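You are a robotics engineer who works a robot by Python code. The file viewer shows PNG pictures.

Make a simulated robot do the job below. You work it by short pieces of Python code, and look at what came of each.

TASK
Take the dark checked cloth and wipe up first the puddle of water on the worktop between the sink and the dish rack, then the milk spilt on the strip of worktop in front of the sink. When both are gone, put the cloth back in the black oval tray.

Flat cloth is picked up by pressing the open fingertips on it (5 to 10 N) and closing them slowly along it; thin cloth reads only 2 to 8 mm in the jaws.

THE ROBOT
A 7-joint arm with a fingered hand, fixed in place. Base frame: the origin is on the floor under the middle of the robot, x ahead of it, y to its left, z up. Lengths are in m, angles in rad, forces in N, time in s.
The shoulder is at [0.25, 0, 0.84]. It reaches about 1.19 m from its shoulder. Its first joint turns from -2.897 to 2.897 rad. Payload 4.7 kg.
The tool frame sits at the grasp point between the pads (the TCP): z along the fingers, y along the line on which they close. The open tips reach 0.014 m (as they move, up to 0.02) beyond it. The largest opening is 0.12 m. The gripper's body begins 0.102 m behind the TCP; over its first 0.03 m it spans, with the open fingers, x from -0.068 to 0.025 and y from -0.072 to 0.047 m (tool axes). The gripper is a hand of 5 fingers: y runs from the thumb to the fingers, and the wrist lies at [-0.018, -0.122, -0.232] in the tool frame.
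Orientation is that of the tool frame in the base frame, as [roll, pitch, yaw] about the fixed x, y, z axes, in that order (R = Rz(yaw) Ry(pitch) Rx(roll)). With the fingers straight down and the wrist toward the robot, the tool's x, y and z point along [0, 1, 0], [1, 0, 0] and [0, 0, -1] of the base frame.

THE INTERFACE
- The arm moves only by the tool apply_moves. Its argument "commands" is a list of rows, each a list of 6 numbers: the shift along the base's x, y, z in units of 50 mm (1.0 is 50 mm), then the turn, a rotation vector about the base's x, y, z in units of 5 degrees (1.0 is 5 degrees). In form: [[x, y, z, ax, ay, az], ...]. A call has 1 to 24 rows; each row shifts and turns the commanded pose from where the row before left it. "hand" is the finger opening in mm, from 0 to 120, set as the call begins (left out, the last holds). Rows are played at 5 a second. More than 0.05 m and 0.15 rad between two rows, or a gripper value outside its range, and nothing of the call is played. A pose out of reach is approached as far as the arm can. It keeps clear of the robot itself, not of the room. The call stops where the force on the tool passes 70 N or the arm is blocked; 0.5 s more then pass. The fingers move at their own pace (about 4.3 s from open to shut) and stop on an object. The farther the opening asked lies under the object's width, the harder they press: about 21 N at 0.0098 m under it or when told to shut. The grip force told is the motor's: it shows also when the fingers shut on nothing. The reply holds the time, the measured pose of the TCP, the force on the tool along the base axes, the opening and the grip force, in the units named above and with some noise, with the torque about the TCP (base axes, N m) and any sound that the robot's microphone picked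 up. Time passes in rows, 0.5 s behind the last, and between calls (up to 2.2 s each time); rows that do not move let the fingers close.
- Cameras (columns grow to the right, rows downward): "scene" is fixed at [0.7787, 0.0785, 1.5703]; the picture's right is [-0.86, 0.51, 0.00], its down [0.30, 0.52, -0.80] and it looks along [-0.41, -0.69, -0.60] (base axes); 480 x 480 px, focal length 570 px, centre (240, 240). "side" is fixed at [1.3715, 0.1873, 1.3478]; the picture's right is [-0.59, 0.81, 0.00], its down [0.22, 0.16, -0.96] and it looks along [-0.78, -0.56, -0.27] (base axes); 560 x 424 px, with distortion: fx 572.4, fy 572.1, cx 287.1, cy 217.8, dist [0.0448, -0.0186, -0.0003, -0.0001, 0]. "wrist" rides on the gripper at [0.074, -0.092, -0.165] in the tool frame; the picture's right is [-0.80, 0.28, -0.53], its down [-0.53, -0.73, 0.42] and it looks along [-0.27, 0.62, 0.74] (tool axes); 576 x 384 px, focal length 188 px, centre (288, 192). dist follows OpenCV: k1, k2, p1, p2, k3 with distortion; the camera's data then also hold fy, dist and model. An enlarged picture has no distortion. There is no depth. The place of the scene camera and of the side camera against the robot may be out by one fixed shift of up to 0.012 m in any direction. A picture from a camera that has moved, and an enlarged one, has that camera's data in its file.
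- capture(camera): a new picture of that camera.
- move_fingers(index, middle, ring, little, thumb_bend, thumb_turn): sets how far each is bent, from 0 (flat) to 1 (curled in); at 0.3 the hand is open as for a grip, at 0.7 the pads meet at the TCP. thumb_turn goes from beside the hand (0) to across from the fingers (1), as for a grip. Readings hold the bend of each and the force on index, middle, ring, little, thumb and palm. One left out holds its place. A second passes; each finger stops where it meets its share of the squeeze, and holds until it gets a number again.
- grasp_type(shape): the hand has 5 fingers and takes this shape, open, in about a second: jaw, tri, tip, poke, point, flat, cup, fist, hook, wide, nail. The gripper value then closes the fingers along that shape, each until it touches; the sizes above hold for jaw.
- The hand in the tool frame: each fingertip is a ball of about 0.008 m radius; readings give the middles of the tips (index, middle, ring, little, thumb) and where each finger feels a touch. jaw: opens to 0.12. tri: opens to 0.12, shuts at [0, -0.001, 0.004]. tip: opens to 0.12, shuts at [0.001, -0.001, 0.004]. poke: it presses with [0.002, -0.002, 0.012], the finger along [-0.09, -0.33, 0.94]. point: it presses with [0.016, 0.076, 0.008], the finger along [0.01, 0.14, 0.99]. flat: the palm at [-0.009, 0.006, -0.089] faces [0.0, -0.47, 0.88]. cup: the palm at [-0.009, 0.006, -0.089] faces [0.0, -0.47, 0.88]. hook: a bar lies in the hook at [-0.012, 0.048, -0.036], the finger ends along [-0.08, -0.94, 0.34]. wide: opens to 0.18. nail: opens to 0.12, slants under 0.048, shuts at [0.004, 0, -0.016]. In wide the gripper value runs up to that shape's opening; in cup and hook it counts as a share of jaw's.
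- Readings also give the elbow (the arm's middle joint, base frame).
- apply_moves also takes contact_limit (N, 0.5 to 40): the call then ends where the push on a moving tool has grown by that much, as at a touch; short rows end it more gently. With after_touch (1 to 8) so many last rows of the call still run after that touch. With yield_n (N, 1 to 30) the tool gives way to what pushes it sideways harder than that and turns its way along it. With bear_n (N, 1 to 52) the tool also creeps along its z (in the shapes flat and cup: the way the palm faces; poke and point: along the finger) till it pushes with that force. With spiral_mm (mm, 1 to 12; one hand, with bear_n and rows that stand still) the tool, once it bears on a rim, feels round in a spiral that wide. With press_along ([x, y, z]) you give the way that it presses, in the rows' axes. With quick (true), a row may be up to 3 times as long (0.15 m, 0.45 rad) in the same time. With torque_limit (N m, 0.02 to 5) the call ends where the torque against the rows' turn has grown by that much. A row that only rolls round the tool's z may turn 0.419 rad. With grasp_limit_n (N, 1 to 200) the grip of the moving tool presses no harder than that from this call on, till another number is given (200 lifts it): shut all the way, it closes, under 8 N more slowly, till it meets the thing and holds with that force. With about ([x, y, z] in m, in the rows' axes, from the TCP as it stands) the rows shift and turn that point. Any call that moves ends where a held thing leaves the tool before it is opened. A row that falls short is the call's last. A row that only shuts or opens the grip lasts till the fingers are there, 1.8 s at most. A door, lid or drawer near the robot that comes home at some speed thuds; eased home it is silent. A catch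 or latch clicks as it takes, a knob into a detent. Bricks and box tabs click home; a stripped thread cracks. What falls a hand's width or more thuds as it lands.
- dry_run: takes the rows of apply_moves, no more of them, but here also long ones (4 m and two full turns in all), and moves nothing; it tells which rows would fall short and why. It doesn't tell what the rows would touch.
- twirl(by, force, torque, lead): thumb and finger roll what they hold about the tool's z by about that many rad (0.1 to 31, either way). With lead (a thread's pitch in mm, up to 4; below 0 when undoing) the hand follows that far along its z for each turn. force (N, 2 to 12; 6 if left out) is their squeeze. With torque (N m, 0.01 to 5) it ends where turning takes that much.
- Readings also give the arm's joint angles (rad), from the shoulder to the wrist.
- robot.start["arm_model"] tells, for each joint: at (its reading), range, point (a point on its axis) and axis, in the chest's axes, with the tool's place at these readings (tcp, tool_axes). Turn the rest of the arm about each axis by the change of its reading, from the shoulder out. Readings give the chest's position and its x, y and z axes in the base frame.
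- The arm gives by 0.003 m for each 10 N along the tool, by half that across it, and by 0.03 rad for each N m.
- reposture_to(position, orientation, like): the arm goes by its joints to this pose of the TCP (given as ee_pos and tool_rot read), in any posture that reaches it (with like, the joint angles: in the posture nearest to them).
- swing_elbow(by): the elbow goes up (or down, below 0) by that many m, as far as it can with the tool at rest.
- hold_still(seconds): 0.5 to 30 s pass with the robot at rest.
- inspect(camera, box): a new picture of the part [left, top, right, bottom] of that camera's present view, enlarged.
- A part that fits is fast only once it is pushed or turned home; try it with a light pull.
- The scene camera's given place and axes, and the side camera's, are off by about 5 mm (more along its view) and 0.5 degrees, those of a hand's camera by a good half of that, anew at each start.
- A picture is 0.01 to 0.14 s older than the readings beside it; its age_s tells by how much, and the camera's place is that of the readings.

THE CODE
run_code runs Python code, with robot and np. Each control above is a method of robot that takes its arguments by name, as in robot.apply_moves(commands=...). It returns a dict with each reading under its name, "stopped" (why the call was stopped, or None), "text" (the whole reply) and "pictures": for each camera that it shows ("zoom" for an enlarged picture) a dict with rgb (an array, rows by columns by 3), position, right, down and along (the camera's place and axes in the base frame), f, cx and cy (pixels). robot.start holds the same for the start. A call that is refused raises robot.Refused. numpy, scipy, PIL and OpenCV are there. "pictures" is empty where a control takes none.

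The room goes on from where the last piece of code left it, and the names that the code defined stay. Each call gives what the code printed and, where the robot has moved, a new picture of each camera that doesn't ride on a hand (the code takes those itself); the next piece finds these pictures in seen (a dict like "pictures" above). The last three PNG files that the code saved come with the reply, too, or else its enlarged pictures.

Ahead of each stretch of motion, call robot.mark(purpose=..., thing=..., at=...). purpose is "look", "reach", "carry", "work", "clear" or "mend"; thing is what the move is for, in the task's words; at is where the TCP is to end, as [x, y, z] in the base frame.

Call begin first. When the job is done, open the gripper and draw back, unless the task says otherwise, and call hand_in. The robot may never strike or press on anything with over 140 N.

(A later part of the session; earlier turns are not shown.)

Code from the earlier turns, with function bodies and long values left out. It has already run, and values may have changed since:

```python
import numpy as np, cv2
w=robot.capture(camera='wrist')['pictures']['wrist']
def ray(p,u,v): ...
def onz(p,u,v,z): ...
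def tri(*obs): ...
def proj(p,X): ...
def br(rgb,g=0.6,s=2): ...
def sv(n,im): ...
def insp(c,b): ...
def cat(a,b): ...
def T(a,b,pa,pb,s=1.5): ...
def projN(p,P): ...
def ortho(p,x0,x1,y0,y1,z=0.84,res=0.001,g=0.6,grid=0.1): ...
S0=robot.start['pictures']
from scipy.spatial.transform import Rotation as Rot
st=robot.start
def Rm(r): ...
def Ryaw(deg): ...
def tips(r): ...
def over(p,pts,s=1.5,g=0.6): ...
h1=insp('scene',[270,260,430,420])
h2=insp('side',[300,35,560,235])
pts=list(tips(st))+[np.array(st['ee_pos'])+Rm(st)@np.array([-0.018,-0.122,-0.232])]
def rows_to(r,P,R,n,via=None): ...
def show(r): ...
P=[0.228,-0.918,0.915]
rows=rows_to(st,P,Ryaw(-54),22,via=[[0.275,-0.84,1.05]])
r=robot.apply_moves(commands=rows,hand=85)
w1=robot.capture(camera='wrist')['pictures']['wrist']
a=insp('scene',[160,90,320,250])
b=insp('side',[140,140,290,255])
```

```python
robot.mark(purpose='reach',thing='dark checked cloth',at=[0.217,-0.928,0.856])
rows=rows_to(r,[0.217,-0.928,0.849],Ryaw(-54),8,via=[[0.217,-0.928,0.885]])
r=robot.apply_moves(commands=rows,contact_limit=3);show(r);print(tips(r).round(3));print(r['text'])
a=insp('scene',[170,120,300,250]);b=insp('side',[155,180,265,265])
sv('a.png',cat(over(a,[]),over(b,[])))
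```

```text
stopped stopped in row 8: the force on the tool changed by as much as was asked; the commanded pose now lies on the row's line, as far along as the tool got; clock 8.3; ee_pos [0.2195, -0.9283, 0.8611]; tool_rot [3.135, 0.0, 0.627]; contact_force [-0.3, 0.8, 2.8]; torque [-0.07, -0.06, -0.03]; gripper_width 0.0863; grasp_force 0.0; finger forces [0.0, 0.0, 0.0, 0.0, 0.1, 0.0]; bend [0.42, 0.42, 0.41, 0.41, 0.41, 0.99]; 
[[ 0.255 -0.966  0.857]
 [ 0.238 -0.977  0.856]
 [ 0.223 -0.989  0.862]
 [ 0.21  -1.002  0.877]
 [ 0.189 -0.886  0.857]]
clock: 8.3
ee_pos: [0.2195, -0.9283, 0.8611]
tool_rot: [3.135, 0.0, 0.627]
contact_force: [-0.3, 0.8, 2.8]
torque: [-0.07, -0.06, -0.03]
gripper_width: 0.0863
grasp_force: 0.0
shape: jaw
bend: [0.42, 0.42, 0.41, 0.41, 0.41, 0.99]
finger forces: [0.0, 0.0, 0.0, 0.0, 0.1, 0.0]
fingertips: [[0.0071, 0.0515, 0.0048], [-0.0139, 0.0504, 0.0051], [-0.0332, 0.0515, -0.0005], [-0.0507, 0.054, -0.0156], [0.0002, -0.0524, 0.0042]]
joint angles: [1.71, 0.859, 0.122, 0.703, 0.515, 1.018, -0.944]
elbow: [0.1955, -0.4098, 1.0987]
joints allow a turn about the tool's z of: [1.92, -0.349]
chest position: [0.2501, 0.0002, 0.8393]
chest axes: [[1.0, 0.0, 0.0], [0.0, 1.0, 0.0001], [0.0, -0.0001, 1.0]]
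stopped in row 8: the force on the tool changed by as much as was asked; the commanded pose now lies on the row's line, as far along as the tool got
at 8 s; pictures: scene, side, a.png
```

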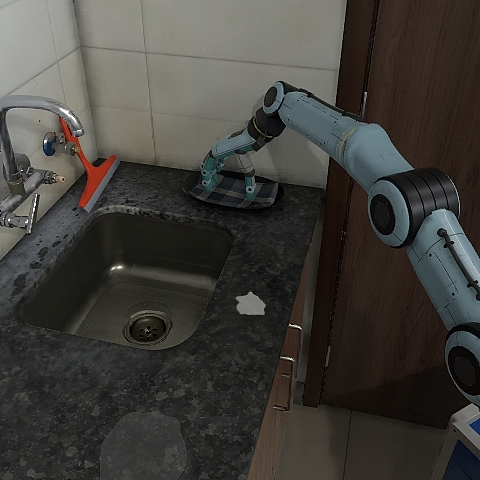

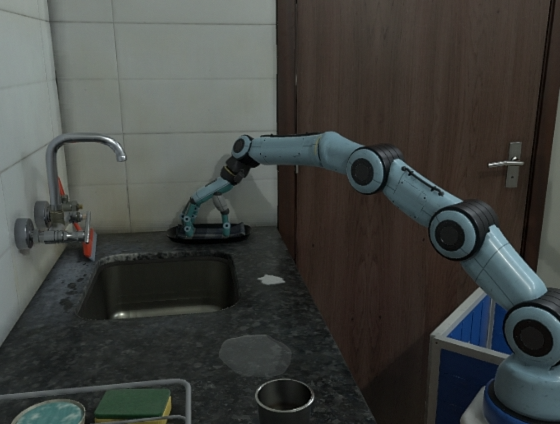

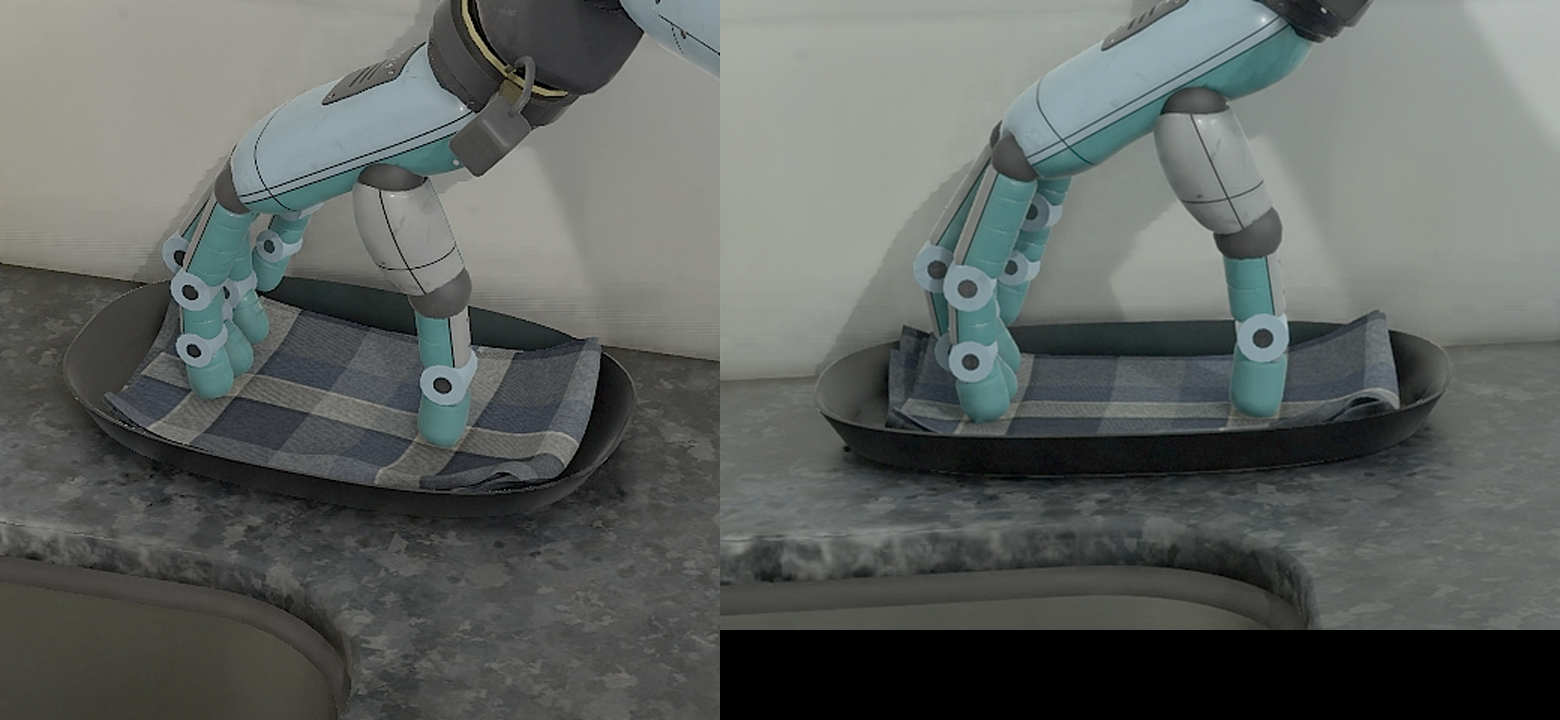

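```python
robot.mark(purpose='reach',thing='dark checked cloth',at=[0.218,-0.928,0.858])
Z=[0]*6
r=robot.apply_moves(commands=[Z]*3,bear_n=8);show(r)
r=robot.apply_moves(commands=[Z]*17,hand=0,bear_n=8);print(r['text'])
a=insp('scene',[170,120,300,250]);b=insp('side',[155,180,265,265])
w2=robot.capture(camera='wrist')['pictures']['wrist']
sv('a.png',cat(over(a,[]),over(b,[])));sv('b.png',over(w2,[],2))
```

```text
stopped None; clock 9.0; ee_pos [0.2179, -0.9272, 0.8588]; tool_rot [3.134, 0.005, 0.628]; contact_force [-0.1, -0.1, 5.6]; torque [-0.13, -0.02, 0.01]; gripper_width 0.0869; grasp_force 0.1; finger forces [0.0, 0.0, 0.0, 0.0, 0.0, 0.1]; bend [0.42, 0.42, 0.41, 0.41, 0.41, 0.99]; 
clock: 16.6
ee_pos: [0.2188, -0.9261, 0.8618]
tool_rot: [3.136, 0.005, 0.628]
contact_force: [-0.8, -1.0, 8.2]
mean force: [-0.19, -0.12, 7.86]
torque: [-0.03, -0.06, -0.02]
gripper_width: 0.0007
grasp_force: 21.0
shape: jaw
bend: [0.69, 0.7, 0.71, 0.71, 0.68, 1.0]
finger forces: [0.0, 0.0, 0.0, 0.0, 0.0, 0.0]
fingertips: [[0.0072, 0.0089, 0.0049], [-0.0139, 0.0077, 0.0054], [-0.0328, 0.0016, 0.0006], [-0.0504, 0.0041, -0.0141], [0.0002, -0.0119, 0.0031]]
joint angles: [1.71, 0.859, 0.124, 0.703, 0.515, 1.016, -0.944]
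elbow: [0.1933, -0.4065, 1.1003]
joints allow a turn about the tool's z of: [1.92, -0.349]
chest position: [0.2501, 0.0003, 0.8393]
chest axes: [[1.0, 0.0, 0.0], [0.0, 1.0, -0.0001], [0.0, 0.0001, 1.0]]
at 17 s; pictures: scene, side, a.png, b.png
```

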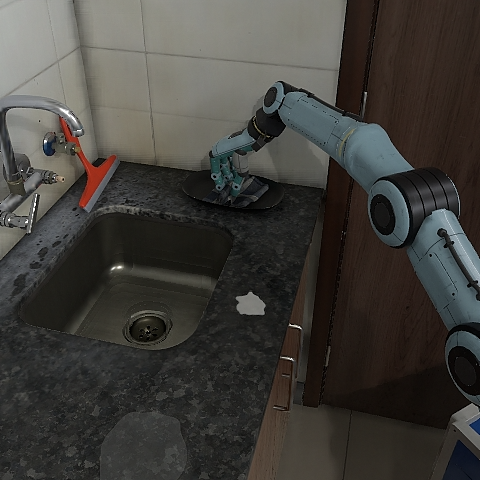

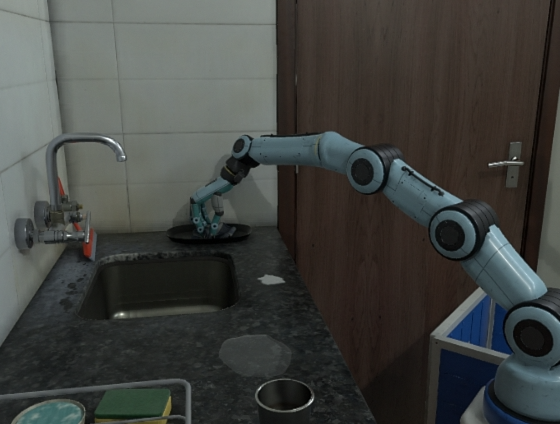

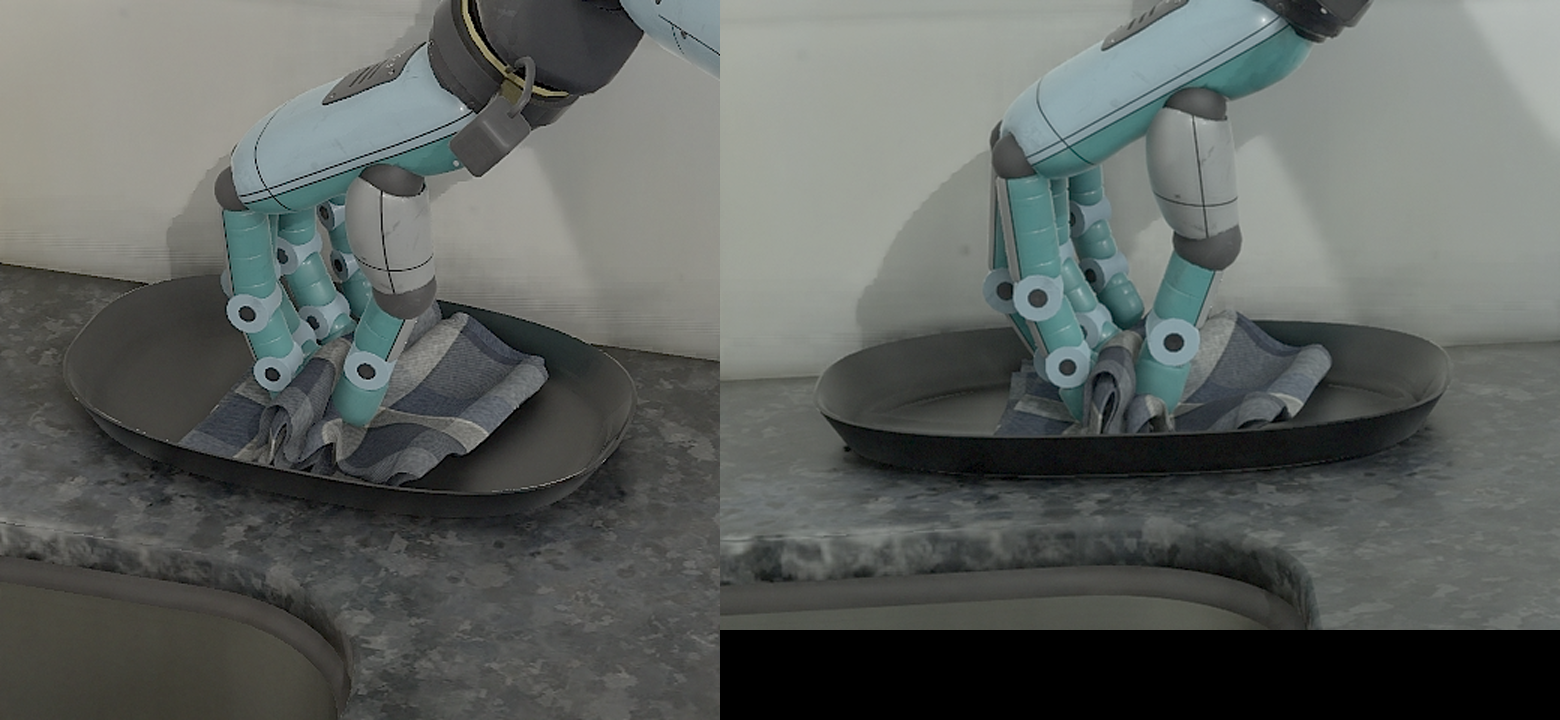

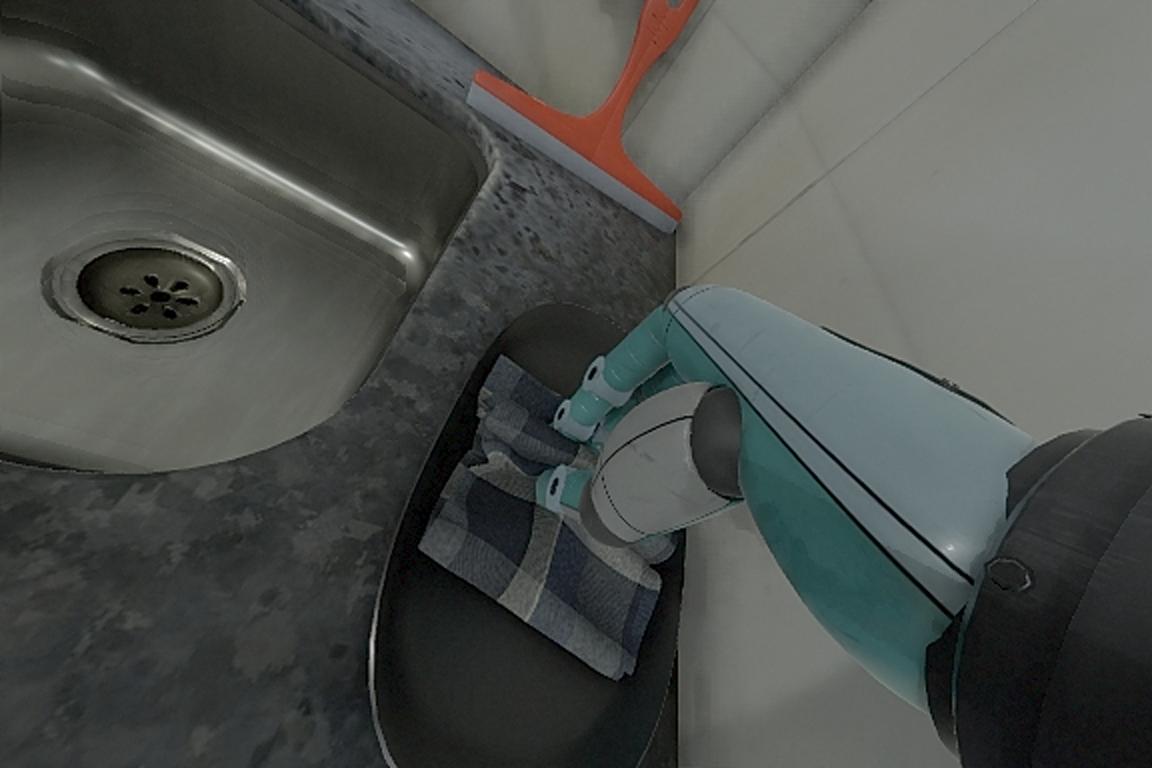

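```python
robot.mark(purpose='carry',thing='dark checked cloth',at=[0.25,-0.88,0.98])
rows=rows_to(r,[0.25,-0.88,0.98],Ryaw(-54),9,via=[[0.219,-0.926,0.97]])
r=robot.apply_moves(commands=rows);show(r)
def box(cam,X,h):
    p=S0[cam];u,v=proj(p,X);H,W=p['rgb'].shape[:2]
    d=(np.array(X)-p['position'])@p['along'];hh=h*p['f']/d;hw=hh*W/H
    u=np.clip(u,hw,W-hw);v=np.clip(v,hh,H-hh)
    return [int(u-hw),int(v-hh),int(u+hw),int(v+hh)]
def look(X,h=0.13,name='a.png'):
    a=insp('scene',box('scene',X,h));b=insp('side',box('side',X,h*0.85))
    sv(name,cat(over(a,[]),over(b,[])));return a,b
a,b=look(np.array(r['ee_pos'])-[0,0,0.04],0.16)
w2=robot.capture(camera='wrist')['pictures']['wrist'];sv('b.png',over(w2,[],2))
```

```text
stopped None; clock 18.9; ee_pos [0.2499, -0.8832, 0.9731]; tool_rot [-3.133, -0.004, 0.634]; contact_force [1.2, -0.4, -0.1]; torque [0.01, -0.03, -0.05]; gripper_width 0.0001; grasp_force 21.4; finger forces [0.1, 0.0, 0.0, 0.0, 0.0, 0.1]; bend [0.7, 0.7, 0.71, 0.71, 0.68, 1.0];
at 19 s; pictures: scene, side, a.png, b.png
```

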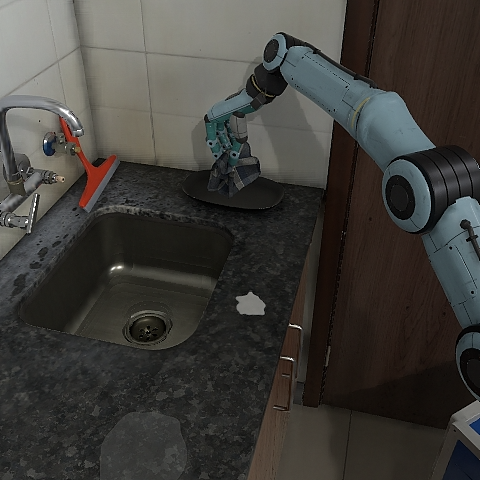

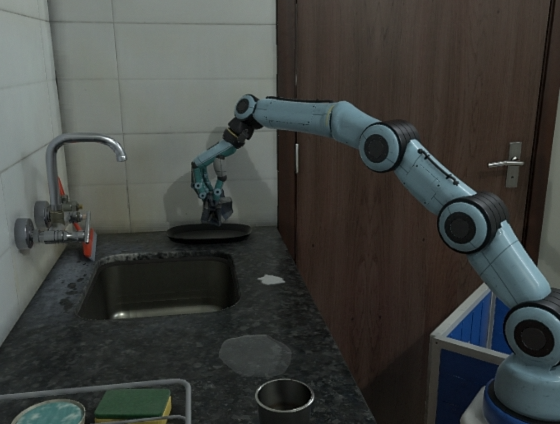

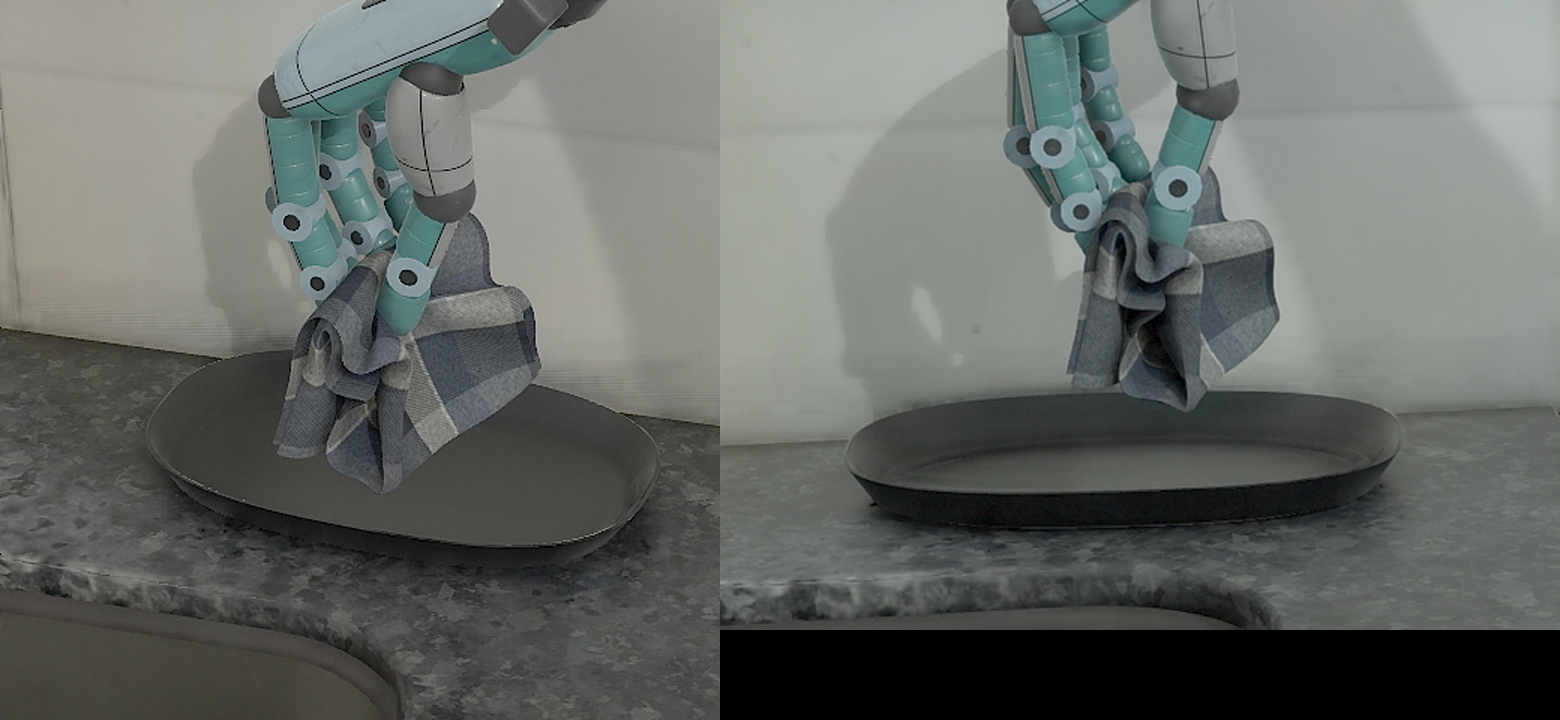

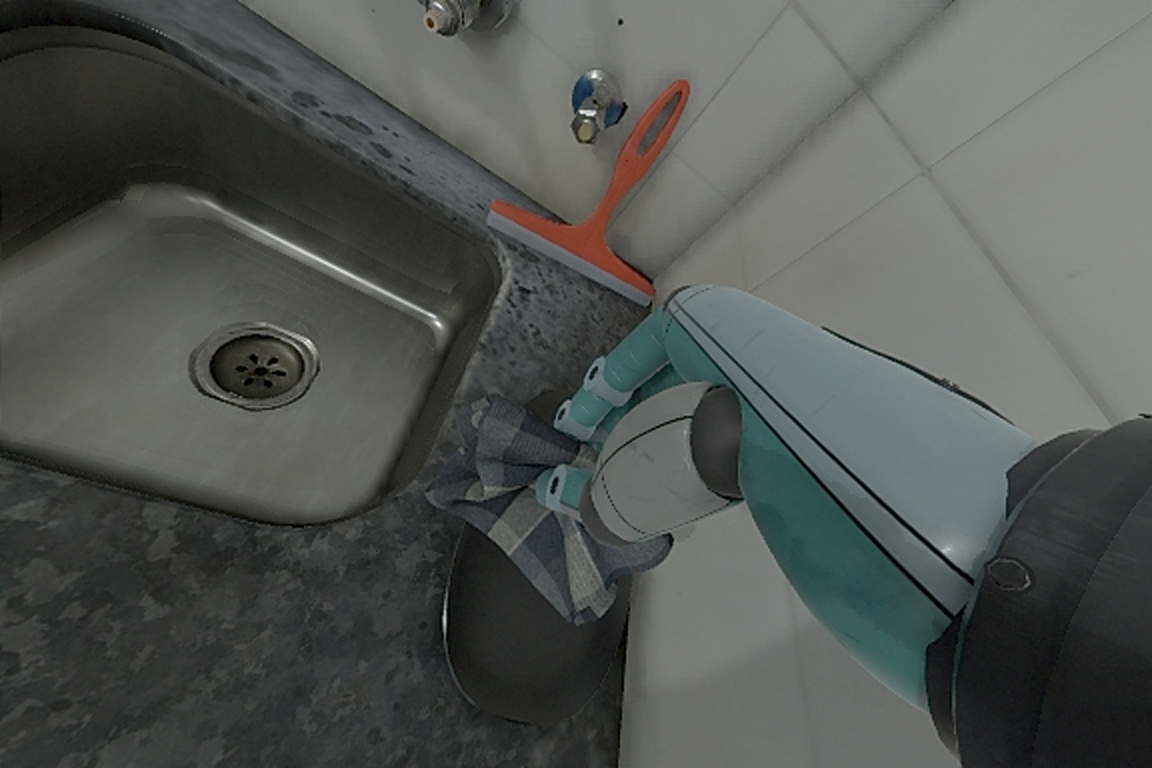

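```python
ea=np.array([1,1,0])/2**.5;eb=np.array([1,-1,0])/2**.5
def AB(a,b,z): return a*ea+b*eb+np.array([0,0,z])
def ab(P): P=np.array(P);return np.array([P@ea,P@eb,P[2]]).round(4)
def orthoab(p,a0,a1,b0,b1,z=0.84,res=0.0005,g=0.6,grid=0.05):
    A,B=np.meshgrid(np.arange(a0,a1,res),np.arange(b0,b1,res))
    P=A[...,None]*ea+B[...,None]*eb+np.array([0,0,z]);u,v=projN(p,P)
    im=cv2.remap(br(p['rgb'],g,1),u.astype(np.float32),v.astype(np.float32),cv2.INTER_CUBIC)
    if grid:
        for x in np.arange(np.ceil(a0/grid-1e-6)*grid,a1,grid):
            c=int(round((x-a0)/res));cv2.putText(im,'%.2f'%x,(c+2,12),0,0.4,(255,255,0))
            for y in np.arange(np.ceil(b0/grid-1e-6)*grid,b1,grid):
                q=int(round((y-b0)/res));cv2.drawMarker(im,(c,q),(255,255,0),0,5);cv2.putText(im,'%.2f'%y,(2,q-2),0,0.4,(255,255,0))
    return im
# reference pictures of the wet places
BW1=[60,320,220,480];BW2=[175,300,335,421];BM1=[190,240,310,360];BM2=[215,235,335,326]
ref={'w1':insp('scene',BW1),'w2':insp('side',BW2),'m1':insp('scene',BM1),'m2':insp('side',BM2)}
sv('c.png',cat(orthoab(ref['w1'],0.02,0.37,0.57,0.9),orthoab(ref['w2'],0.02,0.37,0.57,0.9)))
P=AB(0.125,0.778,0.875)
robot.mark(purpose='carry',thing='dark checked cloth to the puddle of water',at=AB(0.125,0.778,0.858).round(3).tolist())
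rows=rows_to(r,P,Ryaw(-50),22,via=[AB(-0.1,0.78,1.0),AB(0.125,0.778,1.0),AB(0.125,0.778,0.97)])
print(np.linalg.norm(np.array(rows)[:,:3],axis=1).max(),robot.dry_run(commands=rows)['text'])
r=robot.apply_moves(commands=rows);show(r)
r=robot.apply_moves(commands=[[0,0,-0.1,0,0,0]]*5,contact_limit=3);show(r);print(ab(r['ee_pos']))
a,b=look(r['ee_pos'],0.14)
w2=robot.capture(camera='wrist')['pictures']['wrist'];sv('b.png',over(w2,[],2))
```

```text
0.740379875469343 every row is in reach
fingertips at the last pose, as now bent (base frame): [[0.65, -0.461, 0.871], [0.634, -0.473, 0.871], [0.615, -0.482, 0.875], [0.602, -0.495, 0.89], [0.632, -0.449, 0.873]]
stopped None; clock 24.1; ee_pos [0.6393, -0.4603, 0.8754]; tool_rot [3.14, -0.002, 0.692]; contact_force [-1.2, 0.2, -0.2]; torque [-0.02, -0.02, 0.01]; gripper_width 0.0001; grasp_force 21.1; finger forces [0.1, 0.0, 0.1, 0.0, 0.1, 0.0]; bend [0.7, 0.7, 0.71, 0.71, 0.68, 1.0]; 
stopped stopped in row 4: the force on the tool changed by as much as was asked; the commanded pose now lies on the row's line, as far along as the tool got; clock 25.5; ee_pos [0.6384, -0.4597, 0.8647]; tool_rot [3.141, -0.002, 0.692]; contact_force [0.8, 0.1, 2.2]; torque [0.0, 0.0, -0.03]; gripper_width 0.0002; grasp_force 21.2; finger forces [0.0, 0.0, 0.0, 0.1, 0.0, 0.1]; bend [0.7, 0.7, 0.71, 0.71, 0.68, 1.0]; 
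[0.1264 0.7765 0.8647]
at 26 s; pictures: scene, side, c.png, a.png, b.png
```

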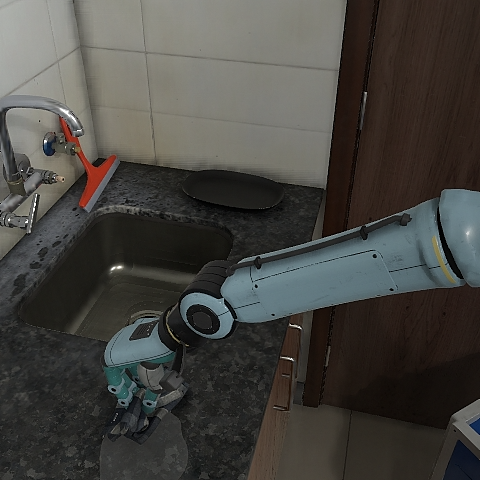

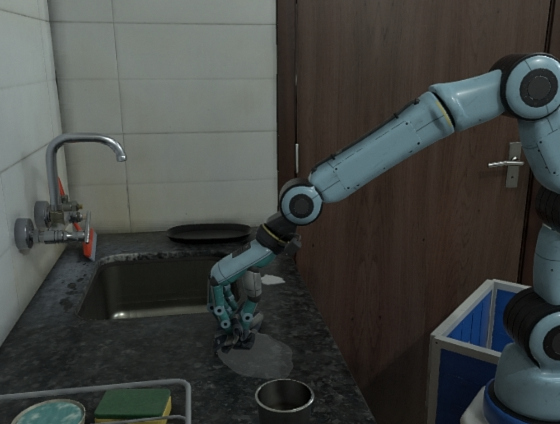

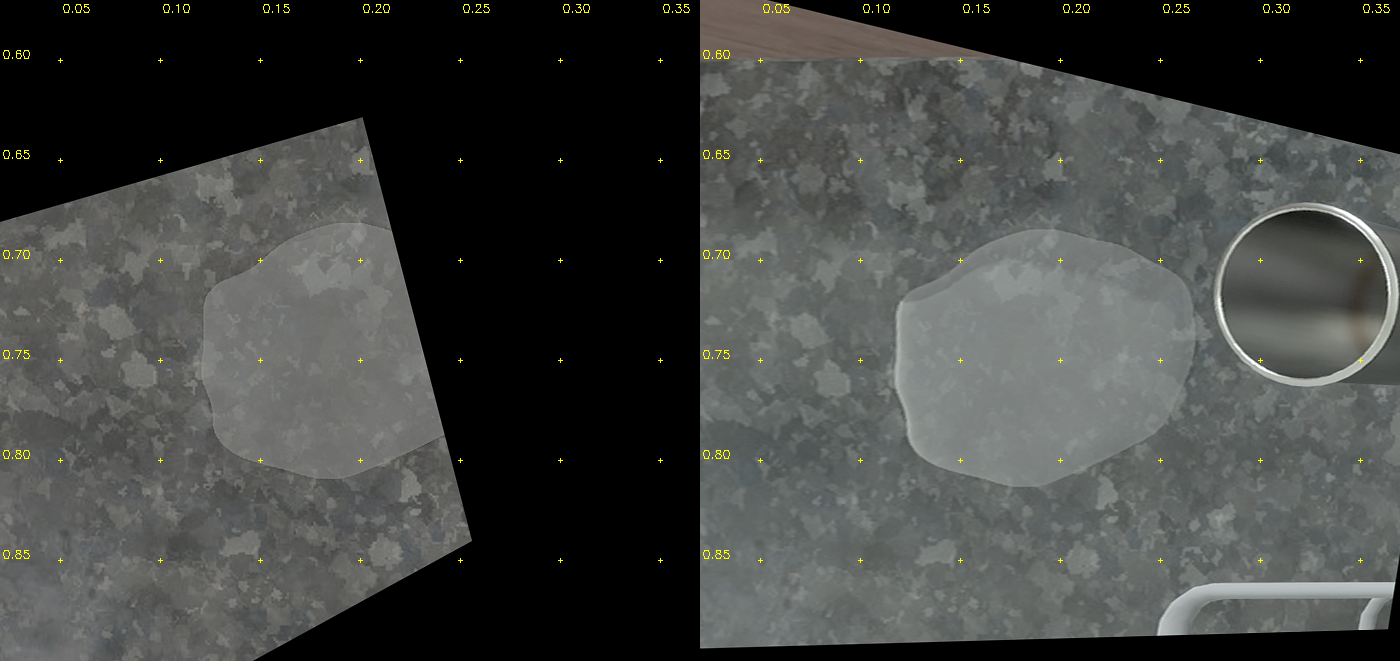

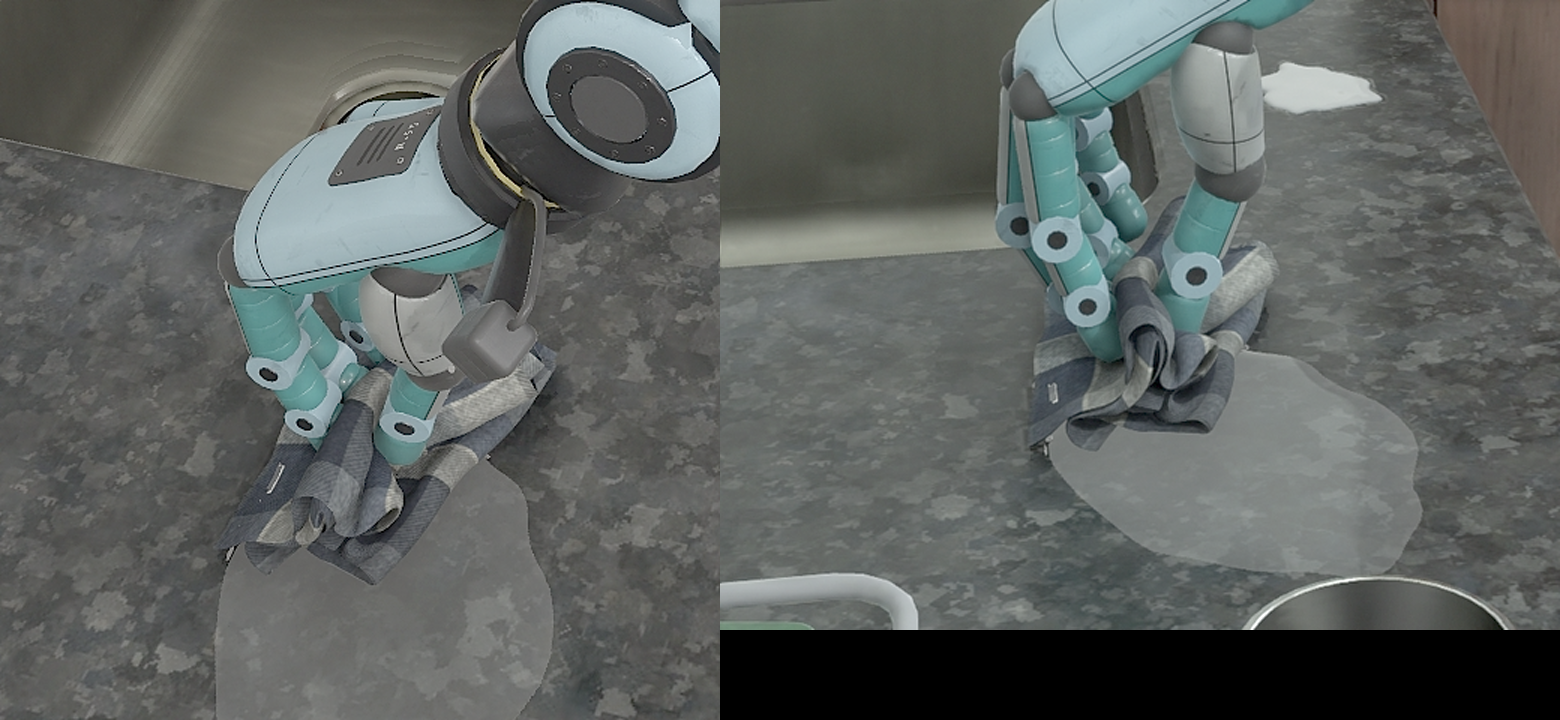

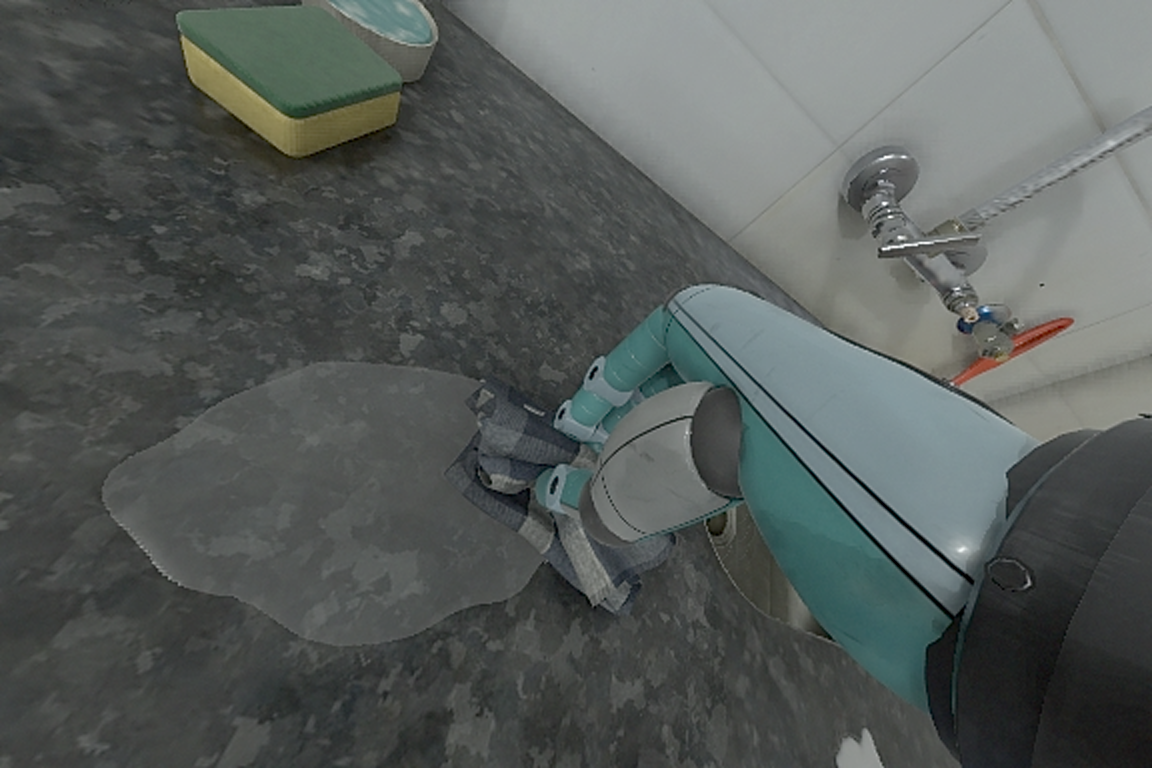

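```python
def wet(name='c.png',rng=(0.02,0.37,0.57,0.9),B1=BW1,B2=BW2,res=0.00065):
    w=robot.capture(camera='wrist')['pictures']['wrist'];a=insp('scene',B1);b=insp('side',B2)
    sv(name,cat(cat(orthoab(a,*rng,res=res),orthoab(b,*rng,res=res)),orthoab(w,*rng,res=res)));return a,b,w
a,b,w3=wet()
print('sponge corner',ab(onz(w3,149,78,0.84)))
```

```text
sponge corner [0.3329 0.8947 0.84  ]
at 26 s; pictures: c.png
```

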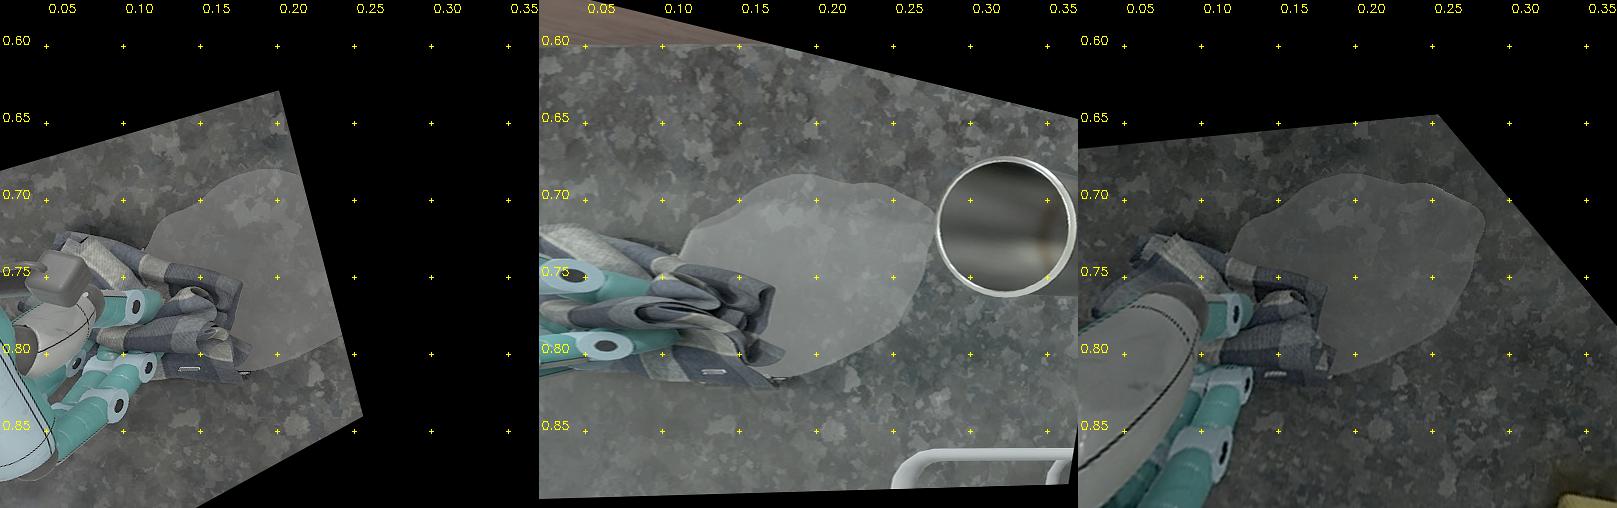

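```python
from scipy.ndimage import gaussian_filter1d
def wipe_rows(r,pts,step=0.016,sm=0.008):
    p=np.array([ab(r['ee_pos'])[:2]]+list(pts),float)
    L=np.r_[0,np.cumsum(np.linalg.norm(np.diff(p,axis=0),axis=1))];s=np.linspace(0,L[-1],int(L[-1]/0.001)+1)
    C=np.stack([np.interp(s,L,p[:,i]) for i in range(2)],1)
    C=np.vstack([np.repeat(C[:1],40,0),C,np.repeat(C[-1:],40,0)]);C=gaussian_filter1d(C,sm/0.001,axis=0,mode='nearest')
    L=np.r_[0,np.cumsum(np.linalg.norm(np.diff(C,axis=0),axis=1)+1e-9)];n=int(np.ceil(L[-1]/step))
    Q=np.stack([np.interp(np.linspace(0,L[-1],n+1),L,C[:,i]) for i in range(2)],1)
    D=np.diff(Q,axis=0);D3=D[:,:1]*ea+D[:,1:]*eb
    return np.hstack([D3/0.05,np.zeros((n,3))]).round(4).tolist()
pts=[(0.15,0.79),(0.21,0.79),(0.275,0.775),(0.28,0.748),(0.115,0.755)]
rows=wipe_rows(r,pts,0.0145);print(len(rows))
robot.mark(purpose='work',thing='puddle of water',at=AB(*pts[-1],0.862).round(3).tolist())
r=robot.apply_moves(commands=rows,bear_n=5);show(r);print(ab(r['ee_pos']))
a,b,w3=wet();a,b=look(AB(0.17,0.75,0.85),0.14);sv('b.png',over(w3,[],2))
```

```text
24
stopped None; clock 31.0; ee_pos [0.6163, -0.4512, 0.8598]; tool_rot [3.141, -0.005, 0.692]; contact_force [1.6, 2.0, 4.9]; torque [0.08, -0.02, -0.01]; gripper_width 0.0002; grasp_force 21.4; finger forces [0.0, 0.0, 0.0, 0.0, 0.0, 0.0]; bend [0.69, 0.7, 0.71, 0.71, 0.68, 1.0]; 
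[0.1167 0.7548 0.8598]
at 31 s; pictures: scene, side, c.png, a.png, b.png
```

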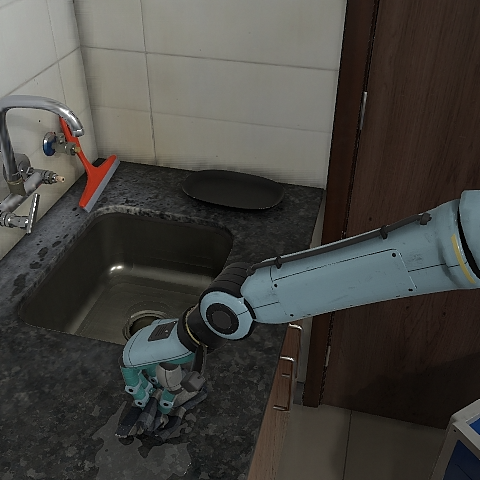

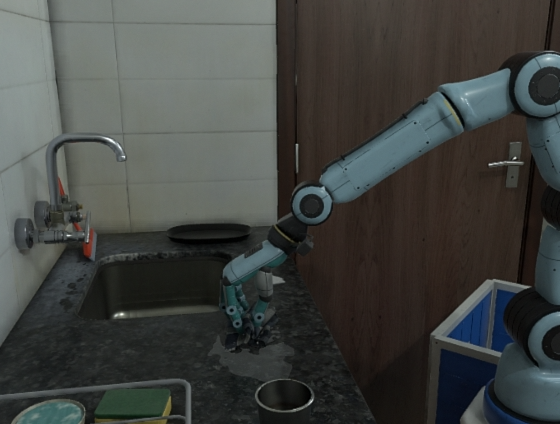

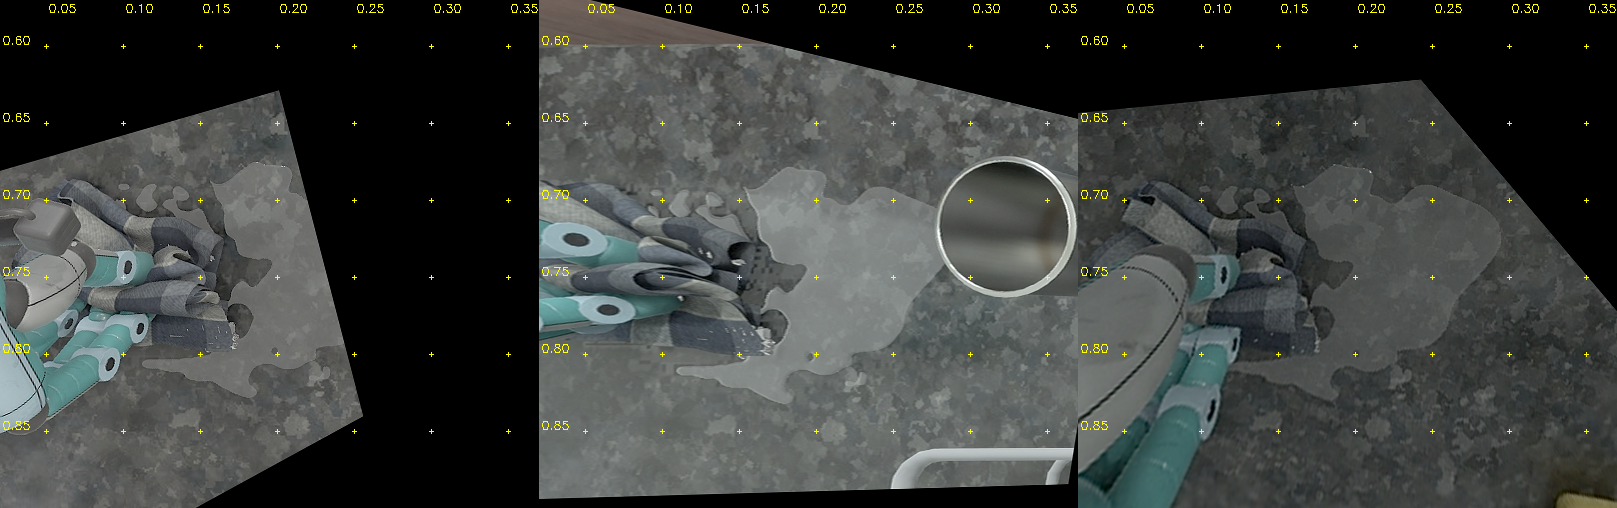

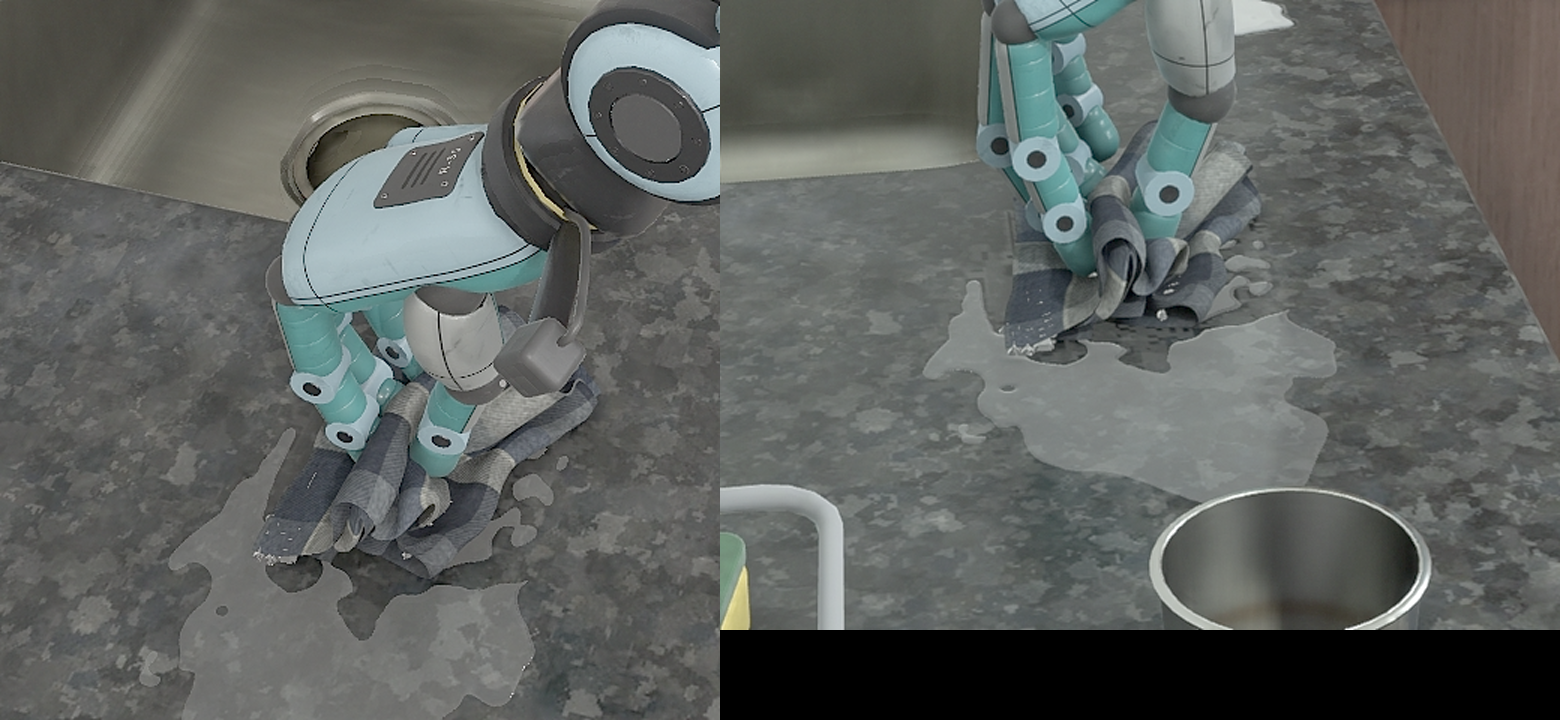

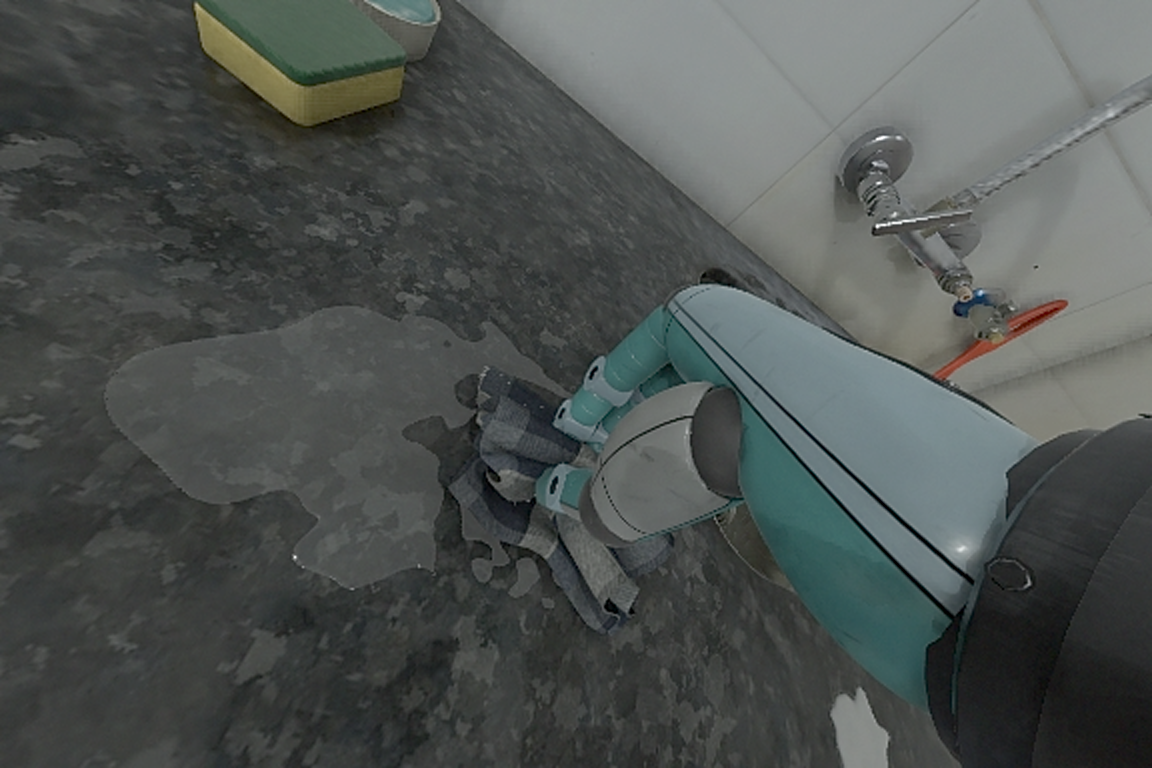

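```python
def wipe(pts,thing,step=0.008,f=5):
    global r
    rows=wipe_rows(r,pts,step)
    robot.mark(purpose='work',thing=thing,at=AB(*pts[-1],0.86).round(3).tolist())
    k=int(np.ceil(len(rows)/24))
    for part in np.array_split(np.array(rows),k):
        r=robot.apply_moves(commands=part.tolist(),bear_n=f)
        print(r['clock'],r['stopped'],ab(r['ee_pos']),r['contact_force'],r['gripper_width'])
        if r['stopped']: break
wipe([(0.118,0.708),(0.19,0.695),(0.272,0.71),(0.275,0.75),(0.22,0.797),(0.17,0.812),(0.115,0.805)],'puddle of water')
a,b,w3=wet();a,b=look(AB(0.17,0.75,0.85),0.14);sv('b.png',over(w3,[],2))
```

```text
35.2 None [0.2149 0.7002 0.8586] [-1.5, -2.0, 5.6] 0.0002
39.2 None [0.2399 0.7759 0.8589] [0.7, 2.1, 4.5] 0.0002
43.1 None [0.1155 0.8041 0.8587] [1.7, 1.8, 4.1] 0.0002
at 43 s; pictures: scene, side, c.png, a.png, b.png
```

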